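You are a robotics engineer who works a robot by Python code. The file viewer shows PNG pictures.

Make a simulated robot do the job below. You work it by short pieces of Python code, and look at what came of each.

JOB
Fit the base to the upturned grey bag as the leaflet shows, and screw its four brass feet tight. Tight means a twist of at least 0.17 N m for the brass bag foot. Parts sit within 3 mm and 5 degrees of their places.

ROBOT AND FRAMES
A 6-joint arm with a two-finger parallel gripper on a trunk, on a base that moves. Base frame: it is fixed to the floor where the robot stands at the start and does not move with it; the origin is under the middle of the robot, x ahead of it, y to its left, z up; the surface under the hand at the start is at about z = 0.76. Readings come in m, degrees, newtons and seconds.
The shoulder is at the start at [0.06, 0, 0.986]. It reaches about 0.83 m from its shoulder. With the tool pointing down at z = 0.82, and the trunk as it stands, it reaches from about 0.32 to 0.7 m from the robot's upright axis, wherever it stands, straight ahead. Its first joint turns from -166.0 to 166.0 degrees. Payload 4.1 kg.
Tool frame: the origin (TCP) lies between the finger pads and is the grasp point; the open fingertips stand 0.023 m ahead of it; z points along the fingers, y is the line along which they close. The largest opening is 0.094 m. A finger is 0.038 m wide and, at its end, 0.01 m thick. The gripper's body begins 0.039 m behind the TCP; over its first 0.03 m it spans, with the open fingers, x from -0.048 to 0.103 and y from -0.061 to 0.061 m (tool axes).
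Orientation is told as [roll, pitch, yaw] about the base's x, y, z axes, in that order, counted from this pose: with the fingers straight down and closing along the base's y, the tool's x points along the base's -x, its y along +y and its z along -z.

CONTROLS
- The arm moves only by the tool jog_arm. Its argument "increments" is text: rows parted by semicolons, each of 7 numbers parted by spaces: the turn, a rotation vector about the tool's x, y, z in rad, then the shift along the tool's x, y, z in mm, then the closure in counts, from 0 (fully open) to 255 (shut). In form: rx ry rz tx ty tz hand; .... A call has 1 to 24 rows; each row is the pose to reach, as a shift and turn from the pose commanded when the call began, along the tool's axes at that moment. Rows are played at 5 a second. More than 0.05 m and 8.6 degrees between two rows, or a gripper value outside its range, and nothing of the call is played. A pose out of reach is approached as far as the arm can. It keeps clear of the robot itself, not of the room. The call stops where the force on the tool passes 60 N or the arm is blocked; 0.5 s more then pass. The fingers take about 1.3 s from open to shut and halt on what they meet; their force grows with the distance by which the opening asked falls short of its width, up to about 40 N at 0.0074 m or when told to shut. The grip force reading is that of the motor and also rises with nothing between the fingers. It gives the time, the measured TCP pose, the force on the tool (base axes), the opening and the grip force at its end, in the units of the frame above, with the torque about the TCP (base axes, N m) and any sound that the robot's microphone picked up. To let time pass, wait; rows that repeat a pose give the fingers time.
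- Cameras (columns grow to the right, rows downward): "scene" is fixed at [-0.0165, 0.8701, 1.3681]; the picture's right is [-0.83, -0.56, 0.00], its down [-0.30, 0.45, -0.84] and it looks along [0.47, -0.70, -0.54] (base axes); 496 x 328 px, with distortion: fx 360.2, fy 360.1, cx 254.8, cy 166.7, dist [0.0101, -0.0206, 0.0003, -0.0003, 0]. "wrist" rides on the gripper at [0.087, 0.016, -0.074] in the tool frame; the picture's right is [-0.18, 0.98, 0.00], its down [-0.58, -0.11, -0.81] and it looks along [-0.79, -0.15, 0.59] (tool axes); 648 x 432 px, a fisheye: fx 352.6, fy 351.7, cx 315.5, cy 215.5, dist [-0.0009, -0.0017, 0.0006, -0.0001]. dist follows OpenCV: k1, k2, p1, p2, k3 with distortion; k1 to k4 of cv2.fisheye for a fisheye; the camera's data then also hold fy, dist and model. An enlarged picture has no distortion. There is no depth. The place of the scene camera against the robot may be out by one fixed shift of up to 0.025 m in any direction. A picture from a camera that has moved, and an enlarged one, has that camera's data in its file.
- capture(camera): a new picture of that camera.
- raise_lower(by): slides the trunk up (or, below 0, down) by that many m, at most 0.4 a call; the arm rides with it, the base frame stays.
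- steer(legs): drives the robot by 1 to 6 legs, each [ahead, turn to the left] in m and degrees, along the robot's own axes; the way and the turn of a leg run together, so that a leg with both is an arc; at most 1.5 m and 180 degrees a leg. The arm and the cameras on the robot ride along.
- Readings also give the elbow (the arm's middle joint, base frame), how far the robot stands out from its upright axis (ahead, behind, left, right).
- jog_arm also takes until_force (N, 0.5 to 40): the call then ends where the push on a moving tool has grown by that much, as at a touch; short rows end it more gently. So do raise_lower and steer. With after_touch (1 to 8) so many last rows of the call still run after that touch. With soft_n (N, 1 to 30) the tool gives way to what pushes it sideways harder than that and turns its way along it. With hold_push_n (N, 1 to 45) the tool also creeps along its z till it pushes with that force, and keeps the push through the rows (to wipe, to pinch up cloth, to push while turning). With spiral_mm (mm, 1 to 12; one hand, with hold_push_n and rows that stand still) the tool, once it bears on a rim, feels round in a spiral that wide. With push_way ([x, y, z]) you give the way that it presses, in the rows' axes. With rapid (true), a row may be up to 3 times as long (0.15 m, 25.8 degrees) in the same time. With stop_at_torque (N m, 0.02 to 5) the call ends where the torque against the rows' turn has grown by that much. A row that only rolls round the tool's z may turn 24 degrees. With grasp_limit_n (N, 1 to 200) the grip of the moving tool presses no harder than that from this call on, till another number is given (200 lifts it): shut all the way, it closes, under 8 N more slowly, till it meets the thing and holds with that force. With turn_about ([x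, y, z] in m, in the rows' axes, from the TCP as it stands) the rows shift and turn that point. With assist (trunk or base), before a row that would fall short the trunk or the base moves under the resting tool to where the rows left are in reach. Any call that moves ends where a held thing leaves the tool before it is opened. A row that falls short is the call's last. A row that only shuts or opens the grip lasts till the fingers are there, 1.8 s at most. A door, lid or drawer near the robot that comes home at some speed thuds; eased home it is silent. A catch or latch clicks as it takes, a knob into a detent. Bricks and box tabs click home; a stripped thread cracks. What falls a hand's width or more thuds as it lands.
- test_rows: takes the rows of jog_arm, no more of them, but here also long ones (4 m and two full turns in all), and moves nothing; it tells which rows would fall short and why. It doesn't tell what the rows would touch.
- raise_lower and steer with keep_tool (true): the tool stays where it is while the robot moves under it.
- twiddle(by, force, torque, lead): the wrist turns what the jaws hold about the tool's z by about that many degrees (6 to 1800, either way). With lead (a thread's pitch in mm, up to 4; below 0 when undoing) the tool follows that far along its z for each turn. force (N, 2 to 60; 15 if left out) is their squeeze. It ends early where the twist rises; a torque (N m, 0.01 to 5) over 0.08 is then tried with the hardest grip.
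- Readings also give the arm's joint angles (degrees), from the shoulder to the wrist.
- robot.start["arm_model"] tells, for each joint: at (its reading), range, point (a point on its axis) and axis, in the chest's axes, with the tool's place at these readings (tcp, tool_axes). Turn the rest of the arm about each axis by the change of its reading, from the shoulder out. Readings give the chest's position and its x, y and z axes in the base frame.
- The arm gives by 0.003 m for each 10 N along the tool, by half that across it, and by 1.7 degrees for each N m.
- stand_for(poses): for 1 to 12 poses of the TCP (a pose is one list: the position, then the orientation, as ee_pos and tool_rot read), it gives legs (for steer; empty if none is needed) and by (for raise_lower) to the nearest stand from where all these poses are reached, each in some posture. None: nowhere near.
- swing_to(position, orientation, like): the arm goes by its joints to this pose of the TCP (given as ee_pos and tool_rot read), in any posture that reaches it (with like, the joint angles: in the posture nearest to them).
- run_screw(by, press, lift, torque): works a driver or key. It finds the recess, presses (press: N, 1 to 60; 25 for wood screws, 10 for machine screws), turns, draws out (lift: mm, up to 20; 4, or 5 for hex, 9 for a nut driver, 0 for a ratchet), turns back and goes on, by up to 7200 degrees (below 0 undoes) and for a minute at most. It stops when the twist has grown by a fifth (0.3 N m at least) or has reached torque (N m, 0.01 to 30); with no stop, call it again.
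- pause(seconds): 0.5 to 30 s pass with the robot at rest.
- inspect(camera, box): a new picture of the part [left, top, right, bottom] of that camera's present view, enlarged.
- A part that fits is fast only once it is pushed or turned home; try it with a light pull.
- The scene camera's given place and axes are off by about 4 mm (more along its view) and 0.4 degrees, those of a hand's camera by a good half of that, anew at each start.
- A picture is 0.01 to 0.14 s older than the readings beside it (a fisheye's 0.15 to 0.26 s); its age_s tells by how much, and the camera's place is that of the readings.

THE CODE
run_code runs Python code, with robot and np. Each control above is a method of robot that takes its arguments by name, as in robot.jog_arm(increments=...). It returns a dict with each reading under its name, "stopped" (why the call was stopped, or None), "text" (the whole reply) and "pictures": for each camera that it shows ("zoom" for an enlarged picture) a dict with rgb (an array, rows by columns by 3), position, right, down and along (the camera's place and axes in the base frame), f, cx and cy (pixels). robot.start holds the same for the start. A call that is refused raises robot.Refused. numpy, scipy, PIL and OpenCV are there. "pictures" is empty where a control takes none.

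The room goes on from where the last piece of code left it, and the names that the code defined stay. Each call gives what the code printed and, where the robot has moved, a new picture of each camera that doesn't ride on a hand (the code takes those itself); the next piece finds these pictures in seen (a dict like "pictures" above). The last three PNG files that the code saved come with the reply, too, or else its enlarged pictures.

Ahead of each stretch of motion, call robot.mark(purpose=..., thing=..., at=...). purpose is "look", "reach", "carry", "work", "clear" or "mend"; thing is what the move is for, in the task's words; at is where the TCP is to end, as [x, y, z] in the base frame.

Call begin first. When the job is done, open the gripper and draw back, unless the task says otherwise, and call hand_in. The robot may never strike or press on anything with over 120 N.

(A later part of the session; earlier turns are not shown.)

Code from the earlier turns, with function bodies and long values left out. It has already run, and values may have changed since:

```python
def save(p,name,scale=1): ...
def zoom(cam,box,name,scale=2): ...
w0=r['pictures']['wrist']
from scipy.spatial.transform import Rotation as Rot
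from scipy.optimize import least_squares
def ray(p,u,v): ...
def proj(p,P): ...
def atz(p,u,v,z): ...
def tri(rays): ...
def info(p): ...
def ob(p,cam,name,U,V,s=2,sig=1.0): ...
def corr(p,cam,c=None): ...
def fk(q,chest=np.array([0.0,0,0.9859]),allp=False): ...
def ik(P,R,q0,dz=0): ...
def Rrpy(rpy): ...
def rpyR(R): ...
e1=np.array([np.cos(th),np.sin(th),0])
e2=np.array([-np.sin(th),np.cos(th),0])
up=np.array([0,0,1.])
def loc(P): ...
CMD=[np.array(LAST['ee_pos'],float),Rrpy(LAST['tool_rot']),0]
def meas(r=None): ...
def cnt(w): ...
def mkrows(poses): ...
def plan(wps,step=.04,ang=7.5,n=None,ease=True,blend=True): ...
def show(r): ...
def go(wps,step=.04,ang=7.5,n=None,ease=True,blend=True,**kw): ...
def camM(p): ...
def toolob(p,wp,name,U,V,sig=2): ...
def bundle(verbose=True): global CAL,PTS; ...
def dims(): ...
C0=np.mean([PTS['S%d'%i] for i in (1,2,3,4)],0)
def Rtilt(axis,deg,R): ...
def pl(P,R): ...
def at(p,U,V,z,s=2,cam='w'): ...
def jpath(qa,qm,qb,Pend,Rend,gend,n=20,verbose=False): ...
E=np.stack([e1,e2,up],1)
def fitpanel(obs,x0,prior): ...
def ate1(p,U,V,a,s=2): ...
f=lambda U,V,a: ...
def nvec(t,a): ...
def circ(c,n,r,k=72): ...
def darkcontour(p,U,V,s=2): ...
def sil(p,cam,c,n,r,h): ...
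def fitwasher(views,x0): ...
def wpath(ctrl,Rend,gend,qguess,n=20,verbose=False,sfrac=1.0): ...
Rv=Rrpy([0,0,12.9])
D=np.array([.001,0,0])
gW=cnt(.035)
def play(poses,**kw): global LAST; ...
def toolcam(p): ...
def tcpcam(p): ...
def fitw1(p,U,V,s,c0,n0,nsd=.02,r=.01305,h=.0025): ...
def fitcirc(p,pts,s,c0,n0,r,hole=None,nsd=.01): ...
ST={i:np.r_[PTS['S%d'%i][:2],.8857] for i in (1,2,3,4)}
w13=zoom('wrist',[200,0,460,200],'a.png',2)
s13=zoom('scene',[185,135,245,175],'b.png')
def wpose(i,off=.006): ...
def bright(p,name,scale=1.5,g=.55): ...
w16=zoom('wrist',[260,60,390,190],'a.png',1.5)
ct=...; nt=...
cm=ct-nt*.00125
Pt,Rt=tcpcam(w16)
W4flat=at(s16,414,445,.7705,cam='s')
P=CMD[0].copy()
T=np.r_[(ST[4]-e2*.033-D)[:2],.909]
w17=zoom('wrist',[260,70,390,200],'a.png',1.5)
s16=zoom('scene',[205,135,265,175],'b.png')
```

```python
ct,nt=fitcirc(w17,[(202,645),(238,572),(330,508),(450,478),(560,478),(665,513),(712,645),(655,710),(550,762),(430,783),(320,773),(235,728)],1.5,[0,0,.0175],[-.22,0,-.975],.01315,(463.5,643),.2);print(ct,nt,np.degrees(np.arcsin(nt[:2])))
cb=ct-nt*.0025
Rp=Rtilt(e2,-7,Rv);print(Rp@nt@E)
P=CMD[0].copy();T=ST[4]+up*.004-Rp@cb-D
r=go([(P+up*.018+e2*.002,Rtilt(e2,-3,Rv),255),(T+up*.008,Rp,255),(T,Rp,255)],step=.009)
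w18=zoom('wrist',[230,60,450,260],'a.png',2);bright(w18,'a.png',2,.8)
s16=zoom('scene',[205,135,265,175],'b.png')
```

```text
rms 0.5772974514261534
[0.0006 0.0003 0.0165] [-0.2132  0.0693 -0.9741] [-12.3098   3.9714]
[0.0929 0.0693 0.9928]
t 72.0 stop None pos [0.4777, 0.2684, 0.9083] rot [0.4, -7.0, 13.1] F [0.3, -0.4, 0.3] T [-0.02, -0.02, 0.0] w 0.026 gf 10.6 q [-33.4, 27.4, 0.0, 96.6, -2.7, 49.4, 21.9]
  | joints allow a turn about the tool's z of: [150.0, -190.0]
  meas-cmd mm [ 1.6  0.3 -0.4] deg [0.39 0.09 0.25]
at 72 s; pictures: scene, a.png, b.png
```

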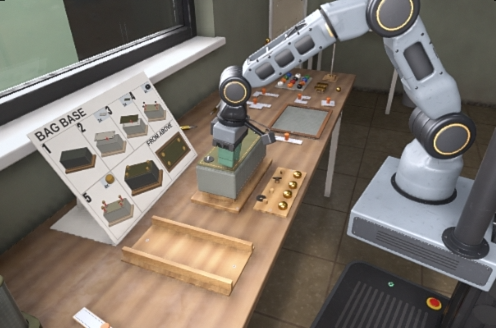

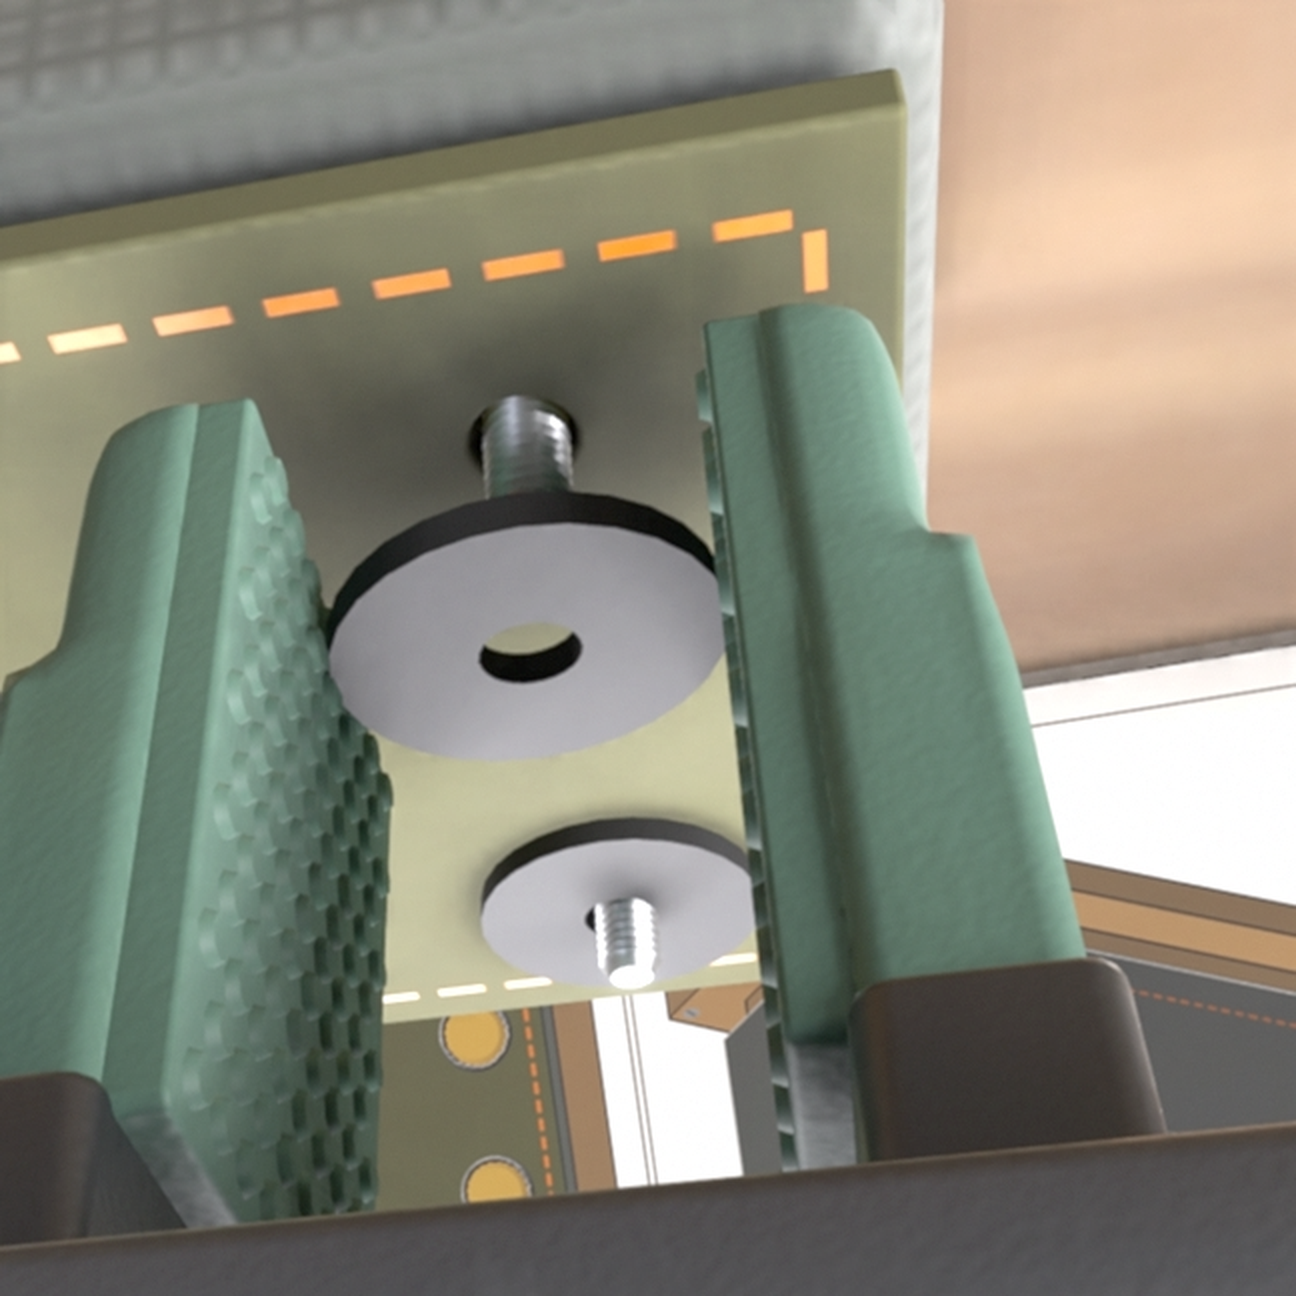

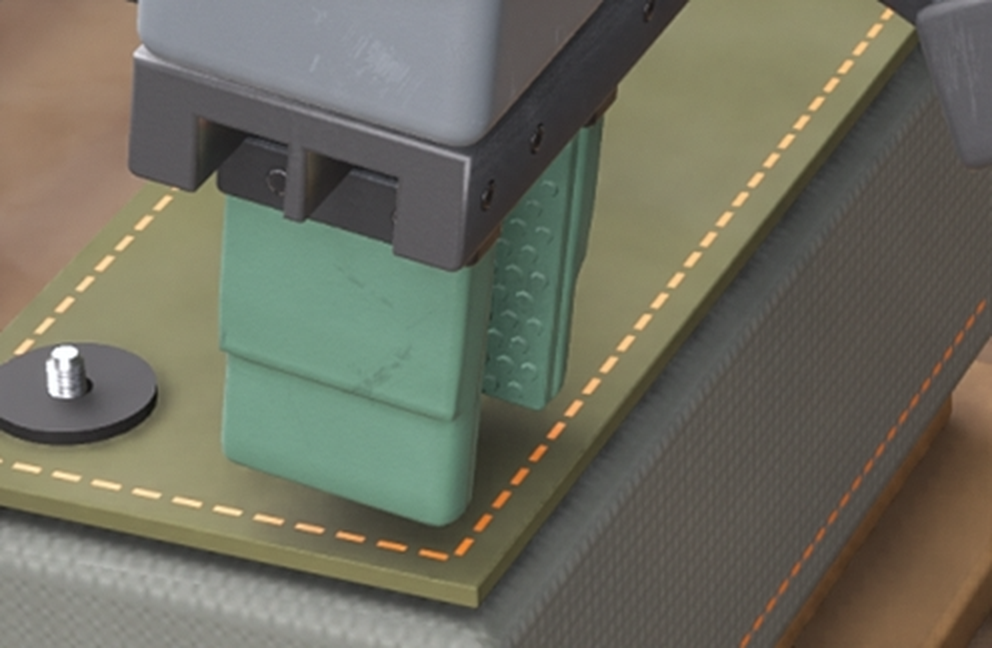

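```python
P0t,R0t=tcpcam(w0)
BT={i:R0t.T@(PTS['B%d'%i]-P0t) for i in (1,2,3,4)};print(BT)
BT={1:np.array([.0263,.0393,-.0472]),2:np.array([.0263,.0216,-.0472]),3:np.array([.0263,-.0216,-.0472]),4:np.array([.0263,-.0393,-.0472])}
def W_(a,b,z): return np.r_[C0[:2],0]+E@[a,b,z]
def locate(wp,wobs,sp=None,sobs={},ssig=1.0):
    Pt,Rt=tcpcam(wp);q=corr(toolcam(wp),'w')
    def f(x):
        R=Rot.from_rotvec(x[3:]).as_matrix()@Rt;P=Pt+x[:3];r=[]
        for o in wobs:
            Q,U,V=o[:3];uv=np.array([U/2-.25,V/2-.25]);a=proj(q,R.T@(Q-P))[0]
            if len(o)>3:
                b=proj(q,R.T@(Q+o[3]*.003-P))[0];d=(b-a)/np.linalg.norm(b-a);r+=[d[0]*(uv-a)[1]-d[1]*(uv-a)[0]]
            else: r+=list(a-uv)
        for i,(U,V) in sobs.items(): r+=list((proj(corr(sp,'s'),P+R@BT[i])[0]-[U/2-.25,V/2-.25])/ssig)
        return np.r_[r,x[:3]/.003,x[3:]/.002]
    s=least_squares(f,np.zeros(6),x_scale=.001);print('res',s.fun.round(1),'d',(s.x[:3]@E*1000).round(1),np.degrees(s.x[3:]).round(2))
    return Pt+s.x[:3],Rot.from_rotvec(s.x[3:]).as_matrix()@Rt
GC4=at(s16,477,591,.8757,cam='s');print(loc(GC4))
wo=[(GC4,903,103),(GC4+e1*.0207-e2*.026,525,437),(ST[3],630,976),(ST[4],529,485,up)]
for so in ({},{1:(487,194),2:(536,139),3:(649,8)}):
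    P_,R_=locate(w18,wo,s16,so);print('washer bottom - stud',((P_+R_@cb-ST[4])@E*1000).round(1))
```

```text
{1: array([ 0.026 ,  0.039 , -0.0471]), 2: array([ 0.026 ,  0.0213, -0.0472]), 3: array([ 0.0259, -0.0218, -0.0472]), 4: array([ 0.0258, -0.0394, -0.0473])}
[-0.0512  0.1149  0.8757]
res [-0.3  0.6 -3.1 -1.   1.9  0.6  2.  -0.2 -0.2  1.  -0.1 -0.3  1.1] d [-0.7 -0.4  2.9] [-0.01 -0.03  0.13]
washer bottom - stud [ 0.6 -1.1  5.6]
res [ 1.1 -1.1 -4.4 -0.5  1.8  3.1  0.7  0.6 -0.1  0.8 -1.   1.3 -1.1  0.2 -0.1  0.5 -1.2 -1.5  0.4] d [ 0.5 -0.3  1.6] [-0.14 -0.17  0.05]
washer bottom - stud [ 1.8 -1.   4.3]
at 72 s; pictures: none, as the robot has not moved
```

```python
for so in ({},{1:(390,34)}):
    P_,R_=locate(w13,[(ST[4],416,49),(ST[3],591,820,up),(W_(.0299,.0888,.8757),593,768),(W_(.0502,0,.8757),0,1014,e2),(W_(0,.1151,.8757),852,20,e1)],s13,so)
print(loc(at(s16,65,352,.8857,cam='s')),loc(at(s13,736,424,.8857,cam='s')))
w19=zoom('wrist',[290,90,350,150],'a.png',1.5);bright(w19,'a.png',1.5,.7)
s19=zoom('scene',[222,135,252,172],'b.png')
```

```text
res [ 3.  -1.7  2.2 -2.6  2.3 -0.4 -3.  -0.3 -0.1 -0.1 -0.7 -1.5 -0.5] d [-0.9 -0.1 -0.3] [-0.08 -0.17 -0.06]
res [ 3.3 -1.7  2.4 -2.5  1.8 -0.2 -3.5  0.7  0.9 -0.3 -0.1 -0.  -0.5 -0.8 -0.7] d [-1.  -0.1 -0. ] [-0.06 -0.09 -0.08]
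[0.03   0.0894 0.8857] [-0.0296  0.0896  0.8857]
at 72 s; pictures: a.png, b.png
```

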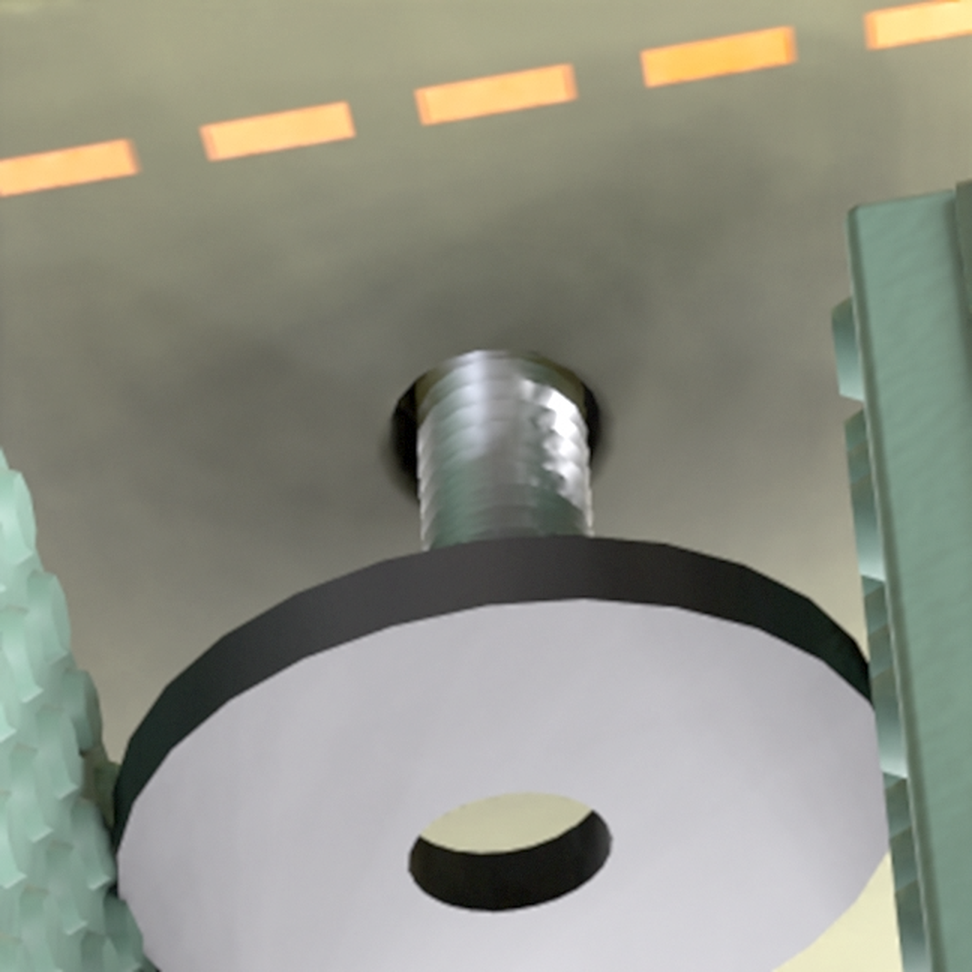

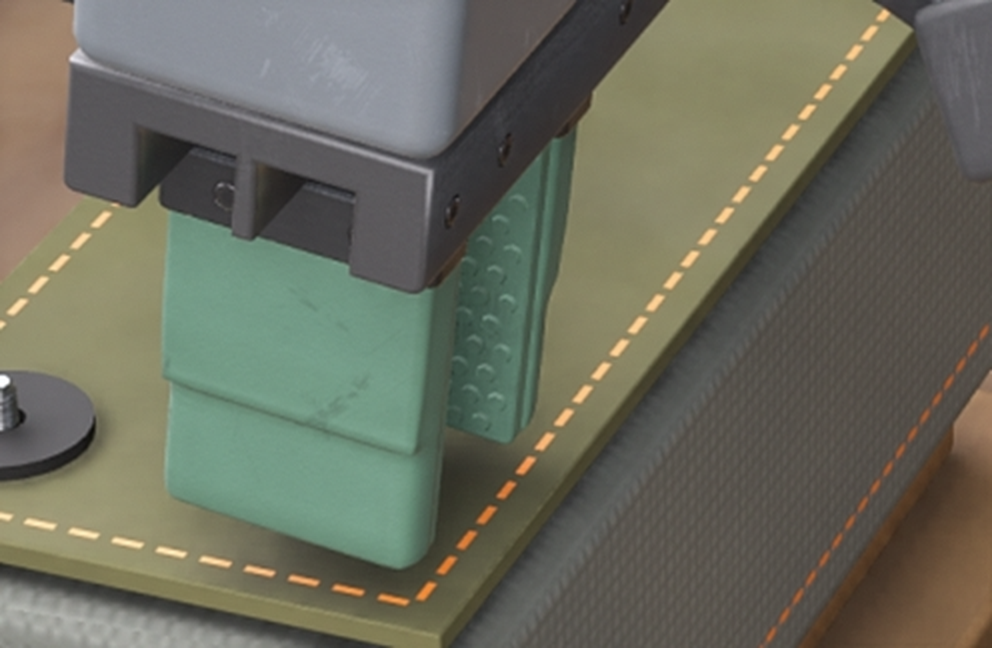

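```python
cb=cb+np.array([-.0005,-.0001,.0005])
r=go([(CMD[0]-e1*.0022+e2*.0011-up*.003,None,255)],n=3)
w18=zoom('wrist',[230,60,450,260],'a.png',2);bright(w18,'a.png',2,.8)
s16=zoom('scene',[205,135,265,175],'b.png')
```

```text
t 72.9 stop None pos [0.4747, 0.2694, 0.9053] rot [0.4, -7.0, 13.1] F [-0.4, -0.2, 0.3] T [-0.01, -0.01, 0.05] w 0.026 gf 10.0 q [-33.7, 27.3, 0.0, 97.3, -2.8, 48.8, 22.3]
  | joints allow a turn about the tool's z of: [150.0, -190.0]
  meas-cmd mm [ 1.   0.8 -0.4] deg [0.39 0.09 0.25]
at 73 s; pictures: scene, a.png, b.png
```

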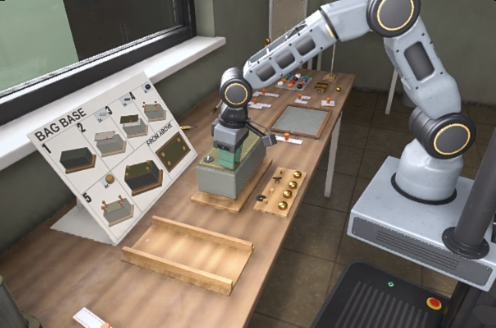

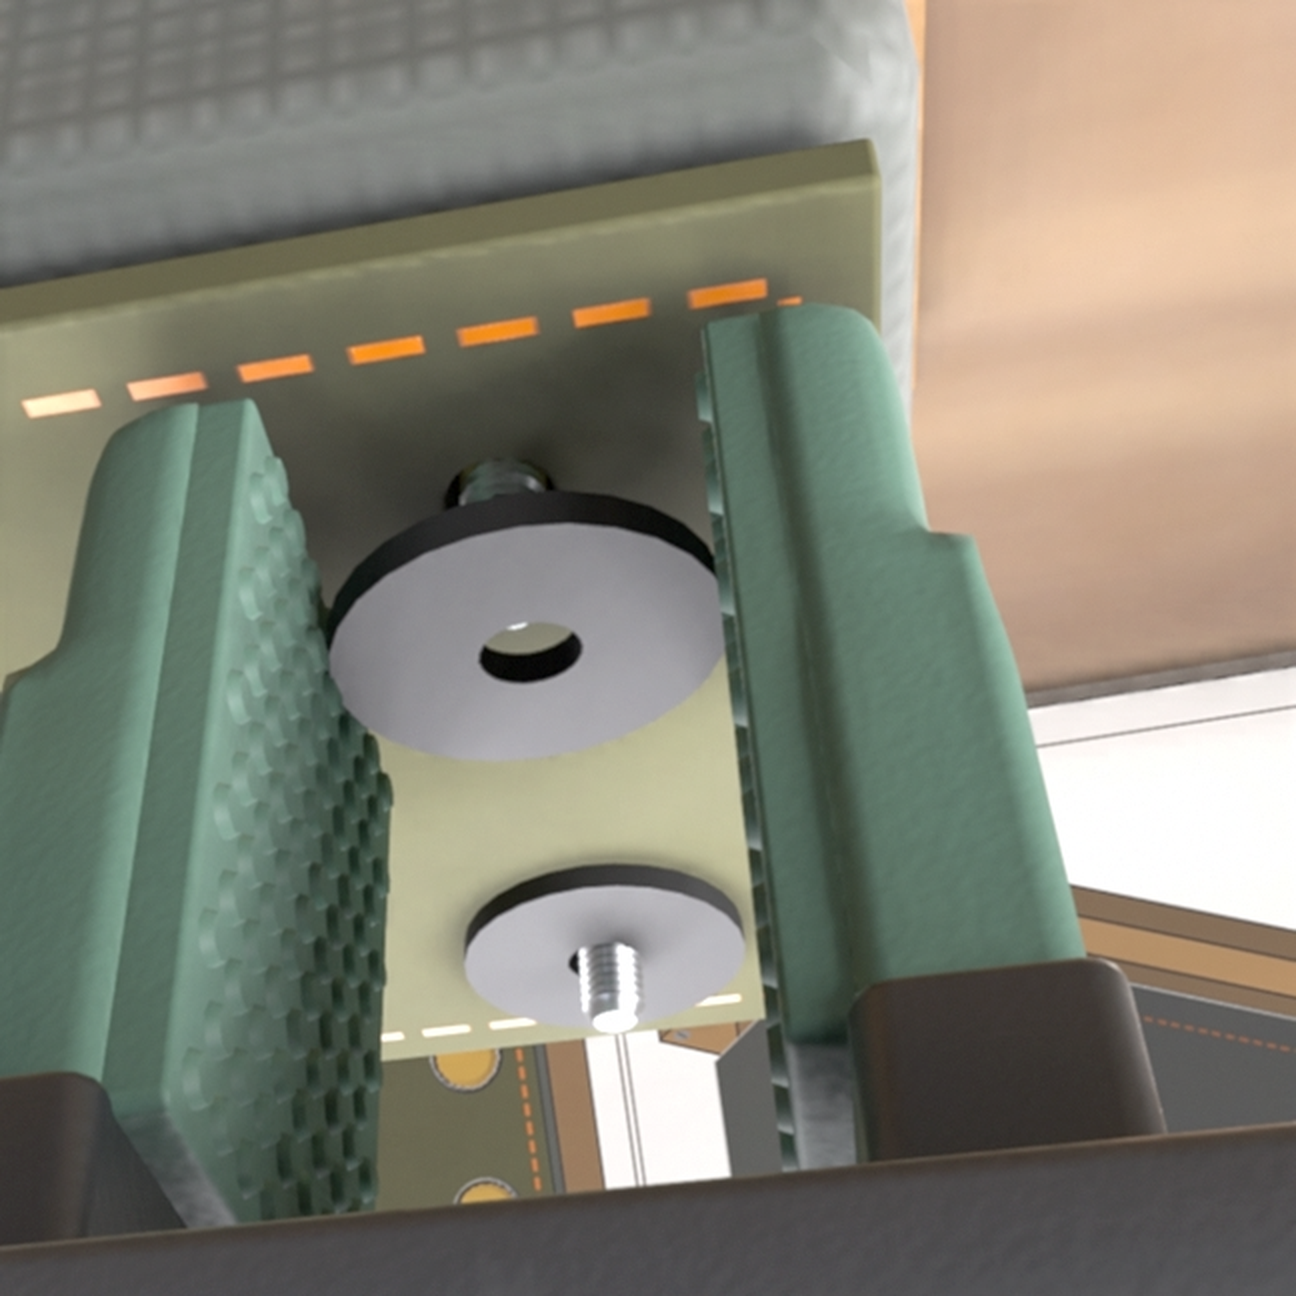

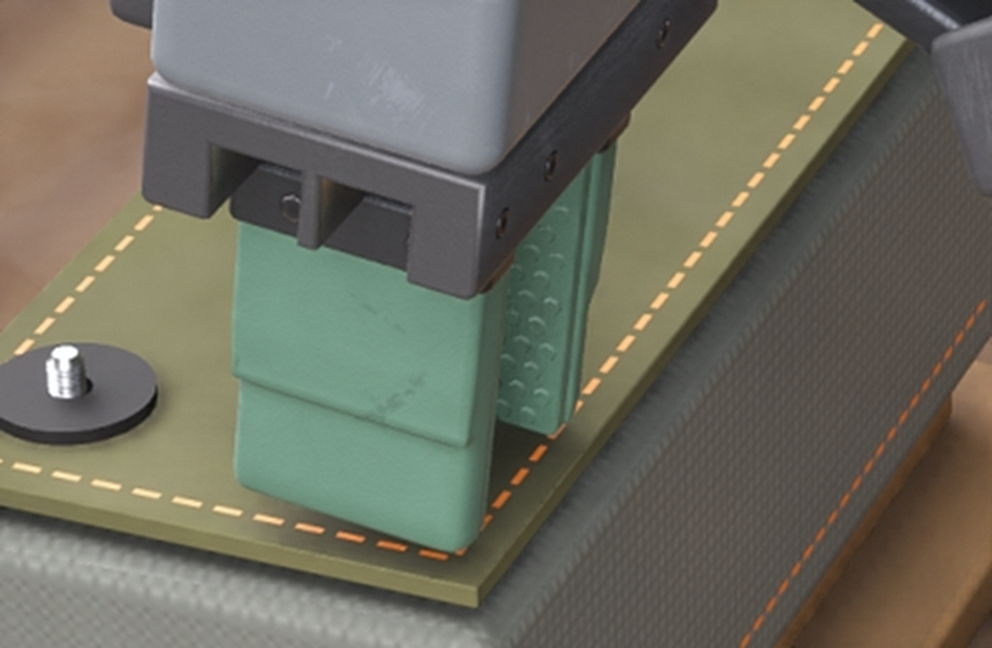

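```python
wo=[(GC4,879,176),(ST[3],614,1020),(ST[4],503,480,up),(ST[4]+e1*.002,513,629)]
P_,R_=locate(w18,wo,s16,{1:(502,221),2:(550,165),3:(663,33)});off=(P_+R_@cb-ST[4])@E;print(off*1000)
if np.abs(off[:2]).max()<.002:
    P=CMD[0]-E[:,:2]@off[:2];R=CMD[1];g=off[2]
    r=play([(P-up*d,R,255) for d in (g*.3,g,g+.0015,g+.003,g+.004)],until_force=5)
    w19=zoom('wrist',[260,70,390,200],'a.png',1.5);bright(w19,'a.png',1.5,.8)
```

```text
res [-1.8 -0.6  0.5  0.6  0.6  1.2  1.3 -0.7 -0.2 -0.2 -0.7 -0.3 -0.6  0.7  0.1  0.3 -0.3 -1.6  1.3] d [ 2.1 -0.1  1. ] [-0.03 -0.18  0.15]
[0.0908 0.9365 0.9992]
t 74.1 stop None pos [0.4738, 0.2673, 0.9029] rot [0.4, -7.0, 13.1] F [-1.4, 1.1, 4.8] T [-0.07, 0.08, -0.05] w 0.026 gf 9.8 q [-33.6, 27.6, 0.0, 97.6, -2.8, 48.2, 22.2]
  | joints allow a turn about the tool's z of: [150.0, -190.0]
  meas-cmd mm [ 0.  -0.4  2.2] deg [0.39 0.09 0.25]
at 74 s; pictures: scene, a.png
```

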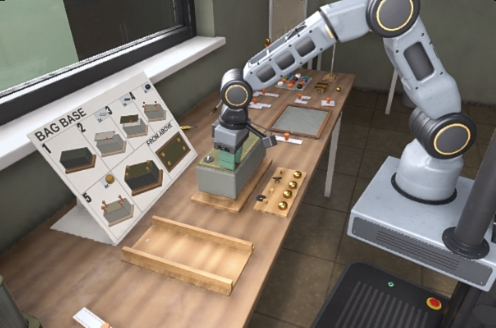

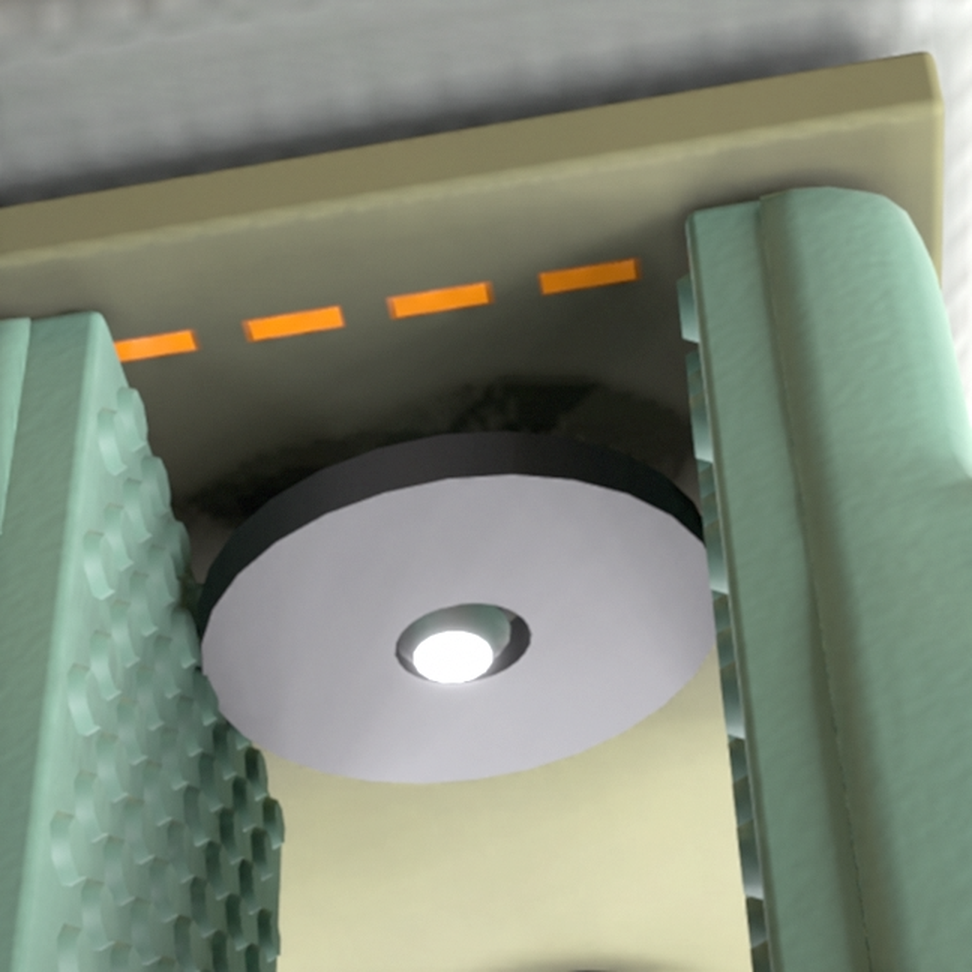

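```python
P=CMD[0]+up*.002;R=CMD[1]
robot.mark(purpose='clear',thing='washer',at=list(map(float,P+up*.02)))
r=play([(P,R,255),(P,R,gW),(P+up*.006,R,gW),(P+up*.018,R,gW)])
w15=zoom('wrist',[260,30,390,160],'c.png',1.2)
Ra=Rrpy([0,0,-14]);Pa=np.r_[W4flat[:2],.768+.0233]+Ra[:,0]*.0105-D
robot.mark(purpose='reach',thing='washer',at=list(map(float,Pa)))
r=go([(np.r_[(Pa-e1*.006)[:2],.924],Ra,gW),(Pa-e1*.003+up*.04,Ra,gW),(Pa+up*.007,Ra,gW)],step=.025)
w16=zoom('wrist',[260,70,390,200],'a.png',1.5);bright(w16,'a.png',1.5,.7)
s16=zoom('scene',[225,150,315,220],'b.png')
```

```text
t 75.7 stop None pos [0.4744, 0.2664, 0.9188] rot [0.4, -6.9, 13.1] F [0.1, -0.5, -0.6] T [0.0, 0.01, 0.02] w 0.0351 gf 0.2 q [-33.6, 26.0, 0.0, 96.7, -2.7, 50.7, 22.1]
  | joints allow a turn about the tool's z of: [150.0, -190.0]
  meas-cmd mm [ 0.6 -1.3 -1.9] deg [0.36 0.19 0.25]
t 78.2 stop None pos [0.4019, 0.2273, 0.7972] rot [0.2, 0.1, -13.9] F [-0.1, 0.1, -0.7] T [-0.02, -0.01, 0.02] w 0.0351 gf 0.0 q [-33.5, 30.7, 0.0, 114.8, 0.3, 34.5, 47.2]
  | joints allow a turn about the tool's z of: [120.0, -220.0]
  meas-cmd mm [ 0.3 -0.1 -1.1] deg [0.22 0.05 0.1 ]
at 78 s; pictures: scene, c.png, a.png, b.png
```

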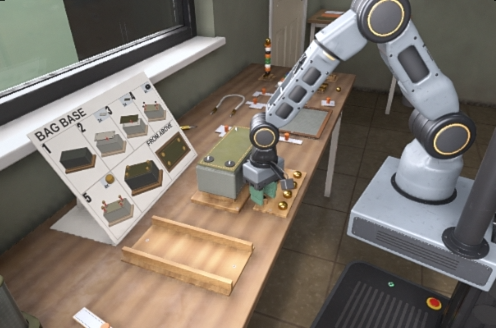

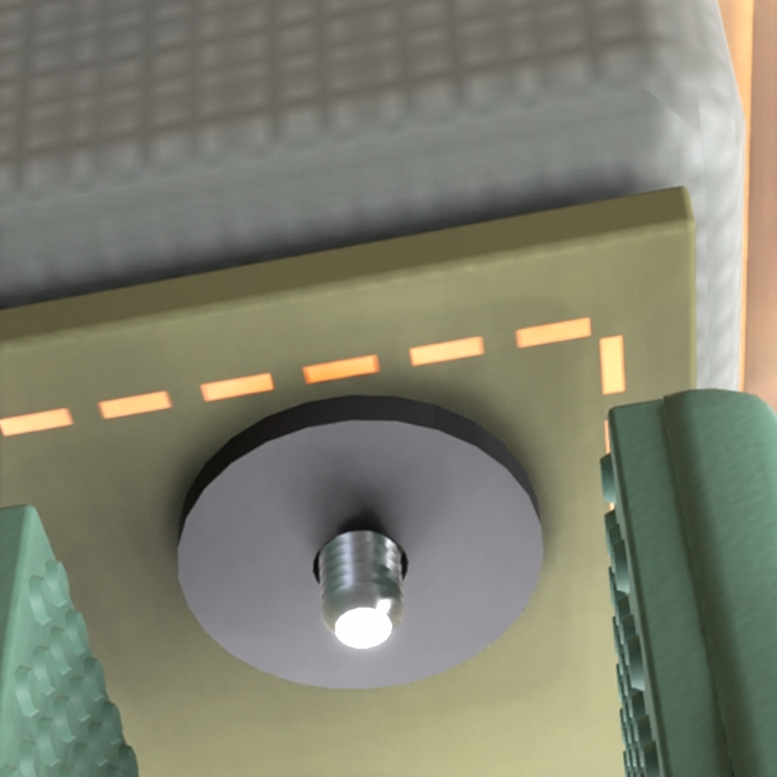

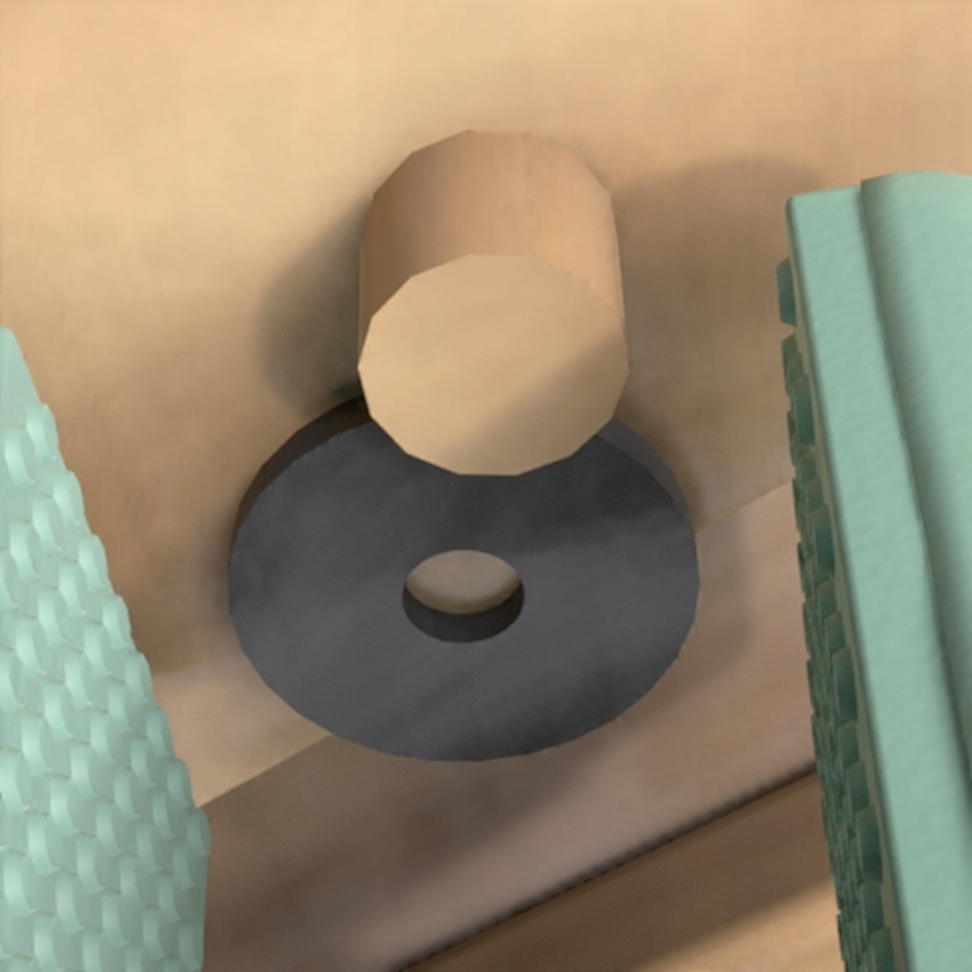

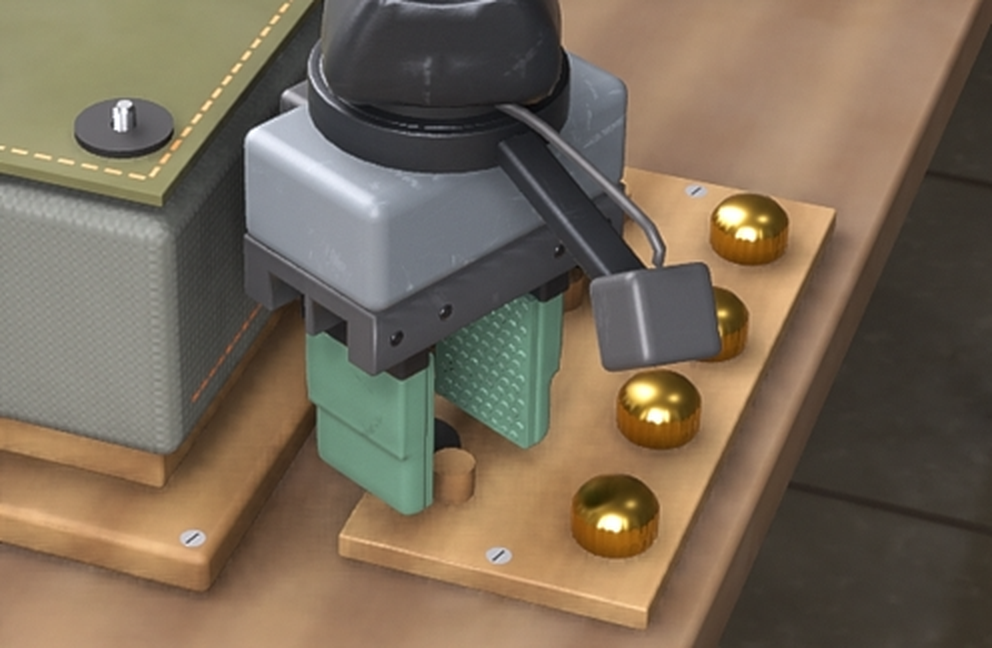

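```python
ct,nt=fitcirc(w16,[(229,580),(252,500),(310,448),(660,480),(699,570),(670,665),(590,735),(470,761),(350,745),(260,675)],1.5,[-.01,0,.027],[0,0,-1.],.01315,(463.5,596),.005);print(ct)
P=CMD[0]+CMD[1][:,1]*(ct[1]-.0005);R=CMD[1]
r=play([(P-up*d,R,gW) for d in (.002,.004,.0055,.0068,.008,.009,.01)],until_force=3)
w17=zoom('wrist',[260,70,390,200],'b.png',1.2)
r=play([(CMD[0],CMD[1],255)],grasp_limit_n=12)
w17=zoom('wrist',[260,80,390,210],'a.png',1.5);bright(w17,'a.png',1.5,.7)
```

```text
rms 1.0638446755104587
[-0.0068 -0.0008  0.0281]
t 80.0 stop stopped in row 6: the force on the tool changed by as much as was asked; the commanded pose now lies on the row's line, as far along as the tool got pos [0.4035, 0.2258, 0.792] rot [0.2, 0.1, -13.9] F [-0.5, 1.2, 0.4] T [0.02, 0.01, 0.01] w 0.0351 gf 0.0 q [-33.4, 31.6, 0.0, 114.8, 0.2, 33.6, 47.1]
  | joints allow a turn about the tool's z of: [120.0, -220.0]
  meas-cmd mm [0. 0. 0.] deg [0. 0. 0.]
t 81.3 stop None pos [0.4035, 0.226, 0.7919] rot [0.2, 0.0, -13.9] F [0.1, 0.2, 0.7] T [-0.02, -0.01, 0.0] w 0.0252 gf 9.9 q [-33.5, 31.6, 0.0, 114.8, 0.1, 33.6, 47.2]
  | mean force: [0.27, -0.17, 0.46] | joints allow a turn about the tool's z of: [120.0, -220.0]
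  meas-cmd mm [ 0.   0.2 -0.1] deg [-0.02 -0.1   0.  ]
at 81 s; pictures: scene, b.png, a.png
```

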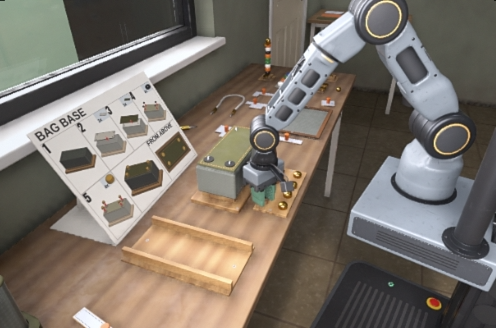

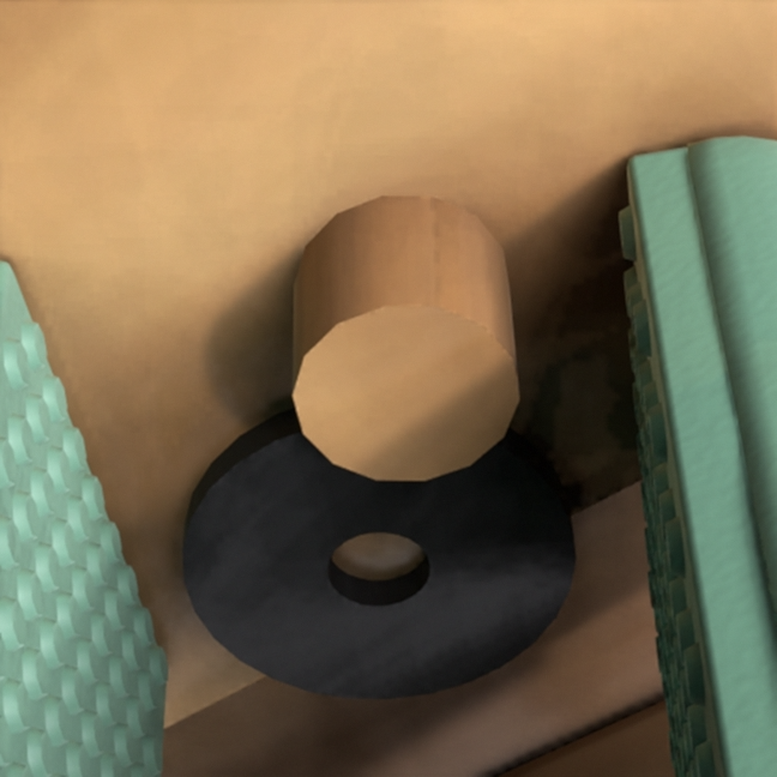

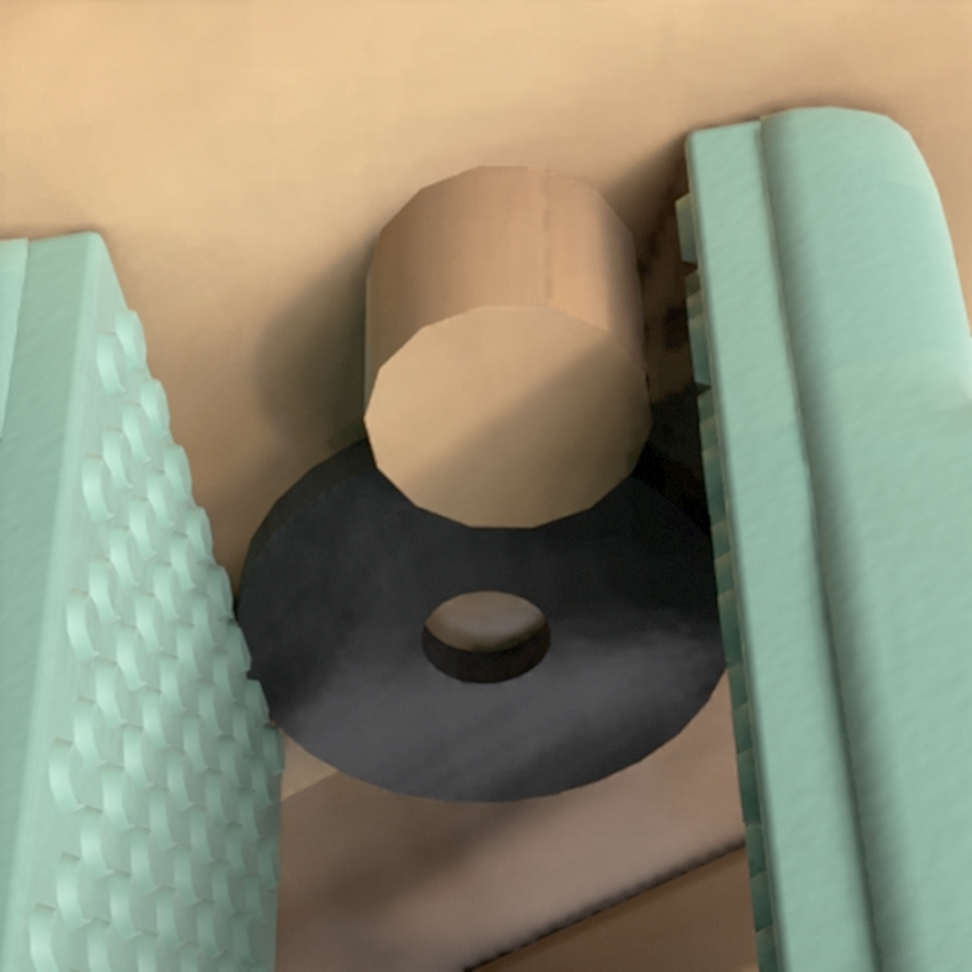

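```python
ct,nt=fitcirc(w17,[(238,620),(262,540),(322,483),(690,520),(700,705),(610,775),(490,802),(370,785),(285,730)],1.5,[-.007,0,.021],[0,0,-1.],.01315,(486.5,637),.01);print(ct,nt)
cb=ct-nt*.0025
P=CMD[0].copy();T=ST[1]+up*.0035-Rv@cb-D*1.5
robot.mark(purpose='carry',thing='washer',at=list(map(float,T-up*.012)))
r=go([(P+up*.035,None,255),(np.r_[(P-e2*.03)[:2],.925],Rrpy([0,0,0]),255),(T+up*.017-e1*.008+e2*.008,Rv,255),(T,Rv,255)],step=.028)
w18=zoom('wrist',[200,0,460,200],'a.png',2);bright(w18,'a.png',2,.8)
s16=zoom('scene',[215,100,275,140],'b.png')
```

```text
rms 1.1963443890915473
[-0.0077  0.0001  0.02  ] [ 0.0219 -0.0067 -0.9997]
t 84.5 stop None pos [0.5664, 0.106, 0.9123] rot [0.1, 0.3, 12.9] F [0.1, 0.8, -0.4] T [0.01, -0.01, 0.02] w 0.0252 gf 9.0 q [-11.9, 34.2, 0.0, 84.6, 0.1, 61.5, -1.1]
  | joints allow a turn about the tool's z of: [170.0, -170.0]
  meas-cmd mm [-1.   0.7  0.6] deg [ 0.03  0.31 -0.  ]
at 85 s; pictures: scene, a.png, b.png
```

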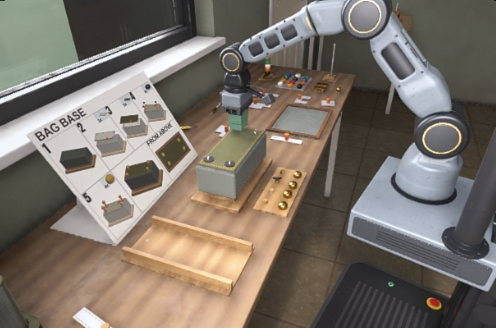

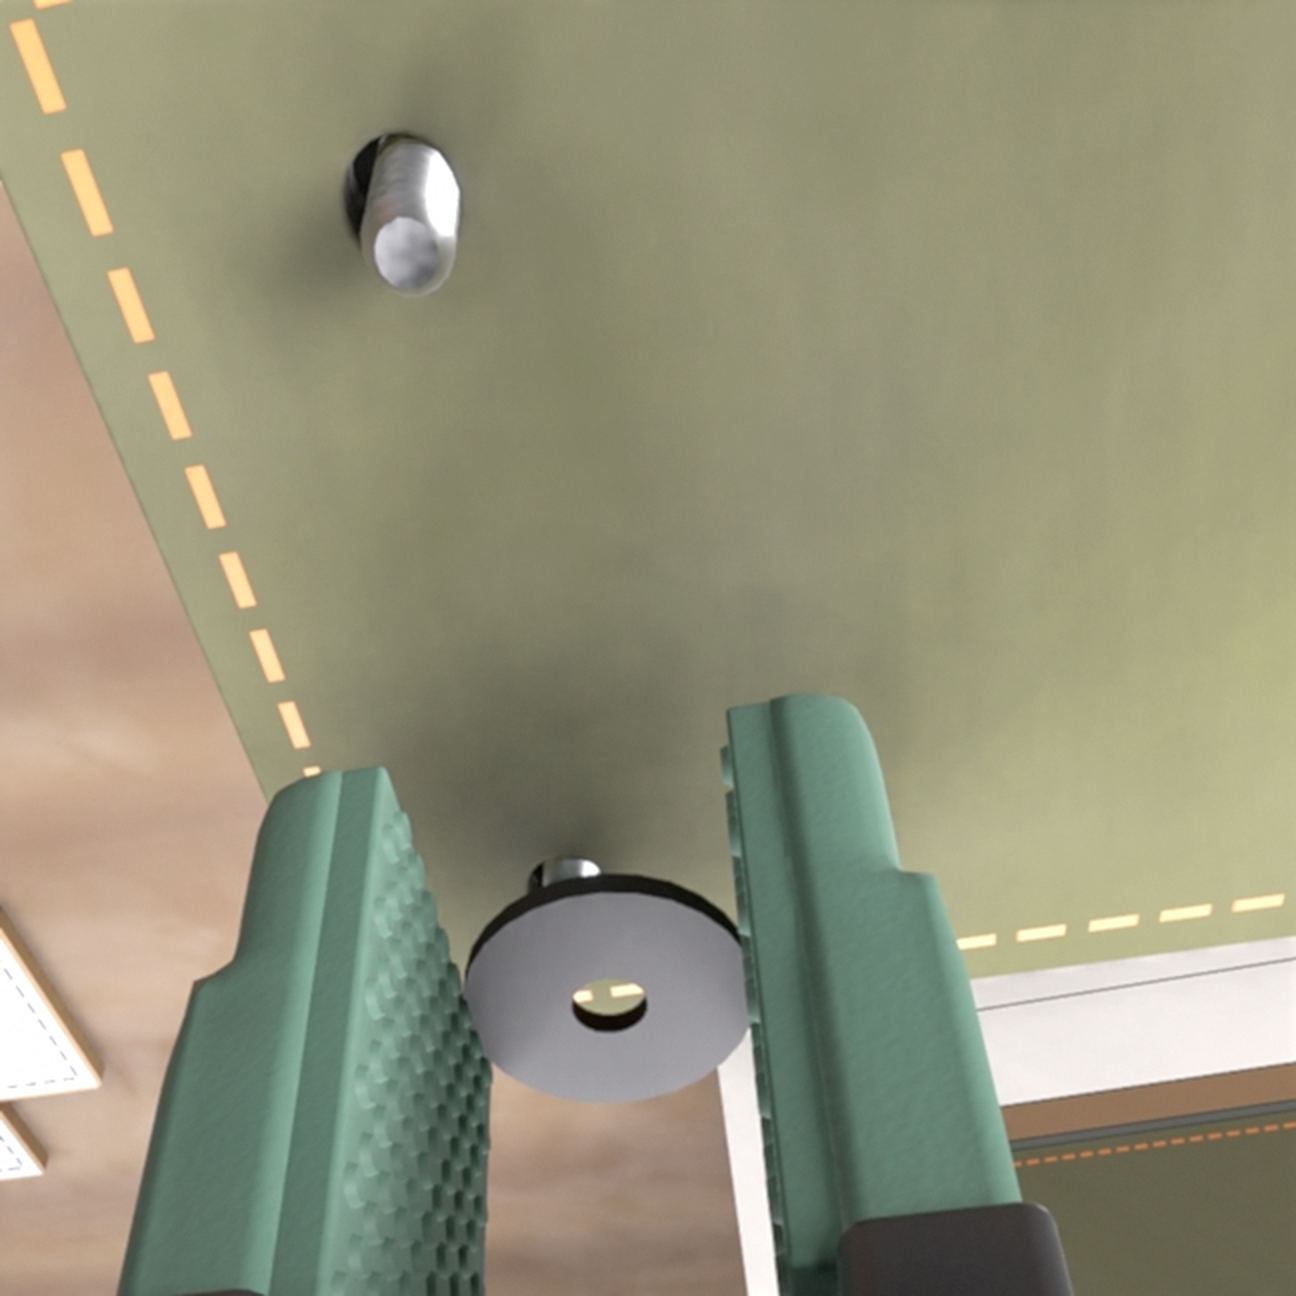

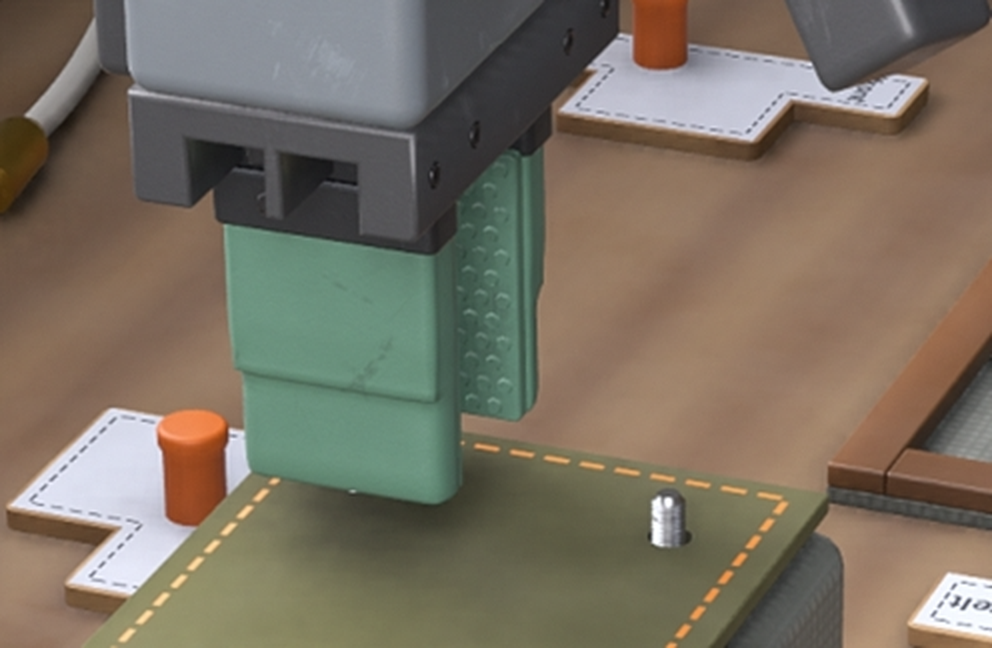

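```python
cb=np.array([-.0084,0,.0232])
print(loc(at(s16,667,494,.8857,cam='s')),loc(at(s16,828,492,.8757,cam='s')),loc(at(s16,670,538,.8757,cam='s')))
wo=[(ST[2],407,253),(ST[1],570,872,up),(W_(.0298-.0036,-.0903,.8757),563,855,e2),(W_(-.0298,-.0903,.8757),404,198)]
P_,R_=locate(w18,wo,s16,{1:(434,174),2:(475,134),3:(568,41)});off=(P_+R_@cb-ST[1])@E;print(off*1000)
if np.abs(off[:2]).max()<.005:
    r=go([(CMD[0]-E[:,:2]@off[:2]*.85-up*(off[2]-.0013),None,255)],n=3)
    w18=zoom('wrist',[200,0,460,200],'a.png',2);bright(w18,'a.png',2,.8)
    s16=zoom('scene',[215,100,275,140],'b.png')
```

```text
[-0.0296 -0.0896  0.8857] [-0.0496 -0.1191  0.8757] [-0.0293 -0.0921  0.8757]
res [-1.4  0.2  1.8 -2.4 -0.8 -1.8  0.8 -0.3  0.6 -0.5  1.4 -0.8  0.1  0.4  1.1 -0.7  0.4  1.2] d [0.6 1.2 3.2] [-0.08  0.04  0.13]
[-0.3207  3.2128  4.521 ]
t 85.6 stop None pos [0.5672, 0.1033, 0.9083] rot [0.1, 0.2, 12.9] F [-0.1, 0.1, 0.9] T [0.02, -0.04, -0.01] w 0.0252 gf 9.0 q [-11.6, 34.5, 0.0, 84.7, 0.1, 61.0, -1.4]
  | joints allow a turn about the tool's z of: [170.0, -170.0]
  meas-cmd mm [-1.   0.6 -0.2] deg [ 0.05  0.22 -0.  ]
at 86 s; pictures: scene, a.png, b.png
```

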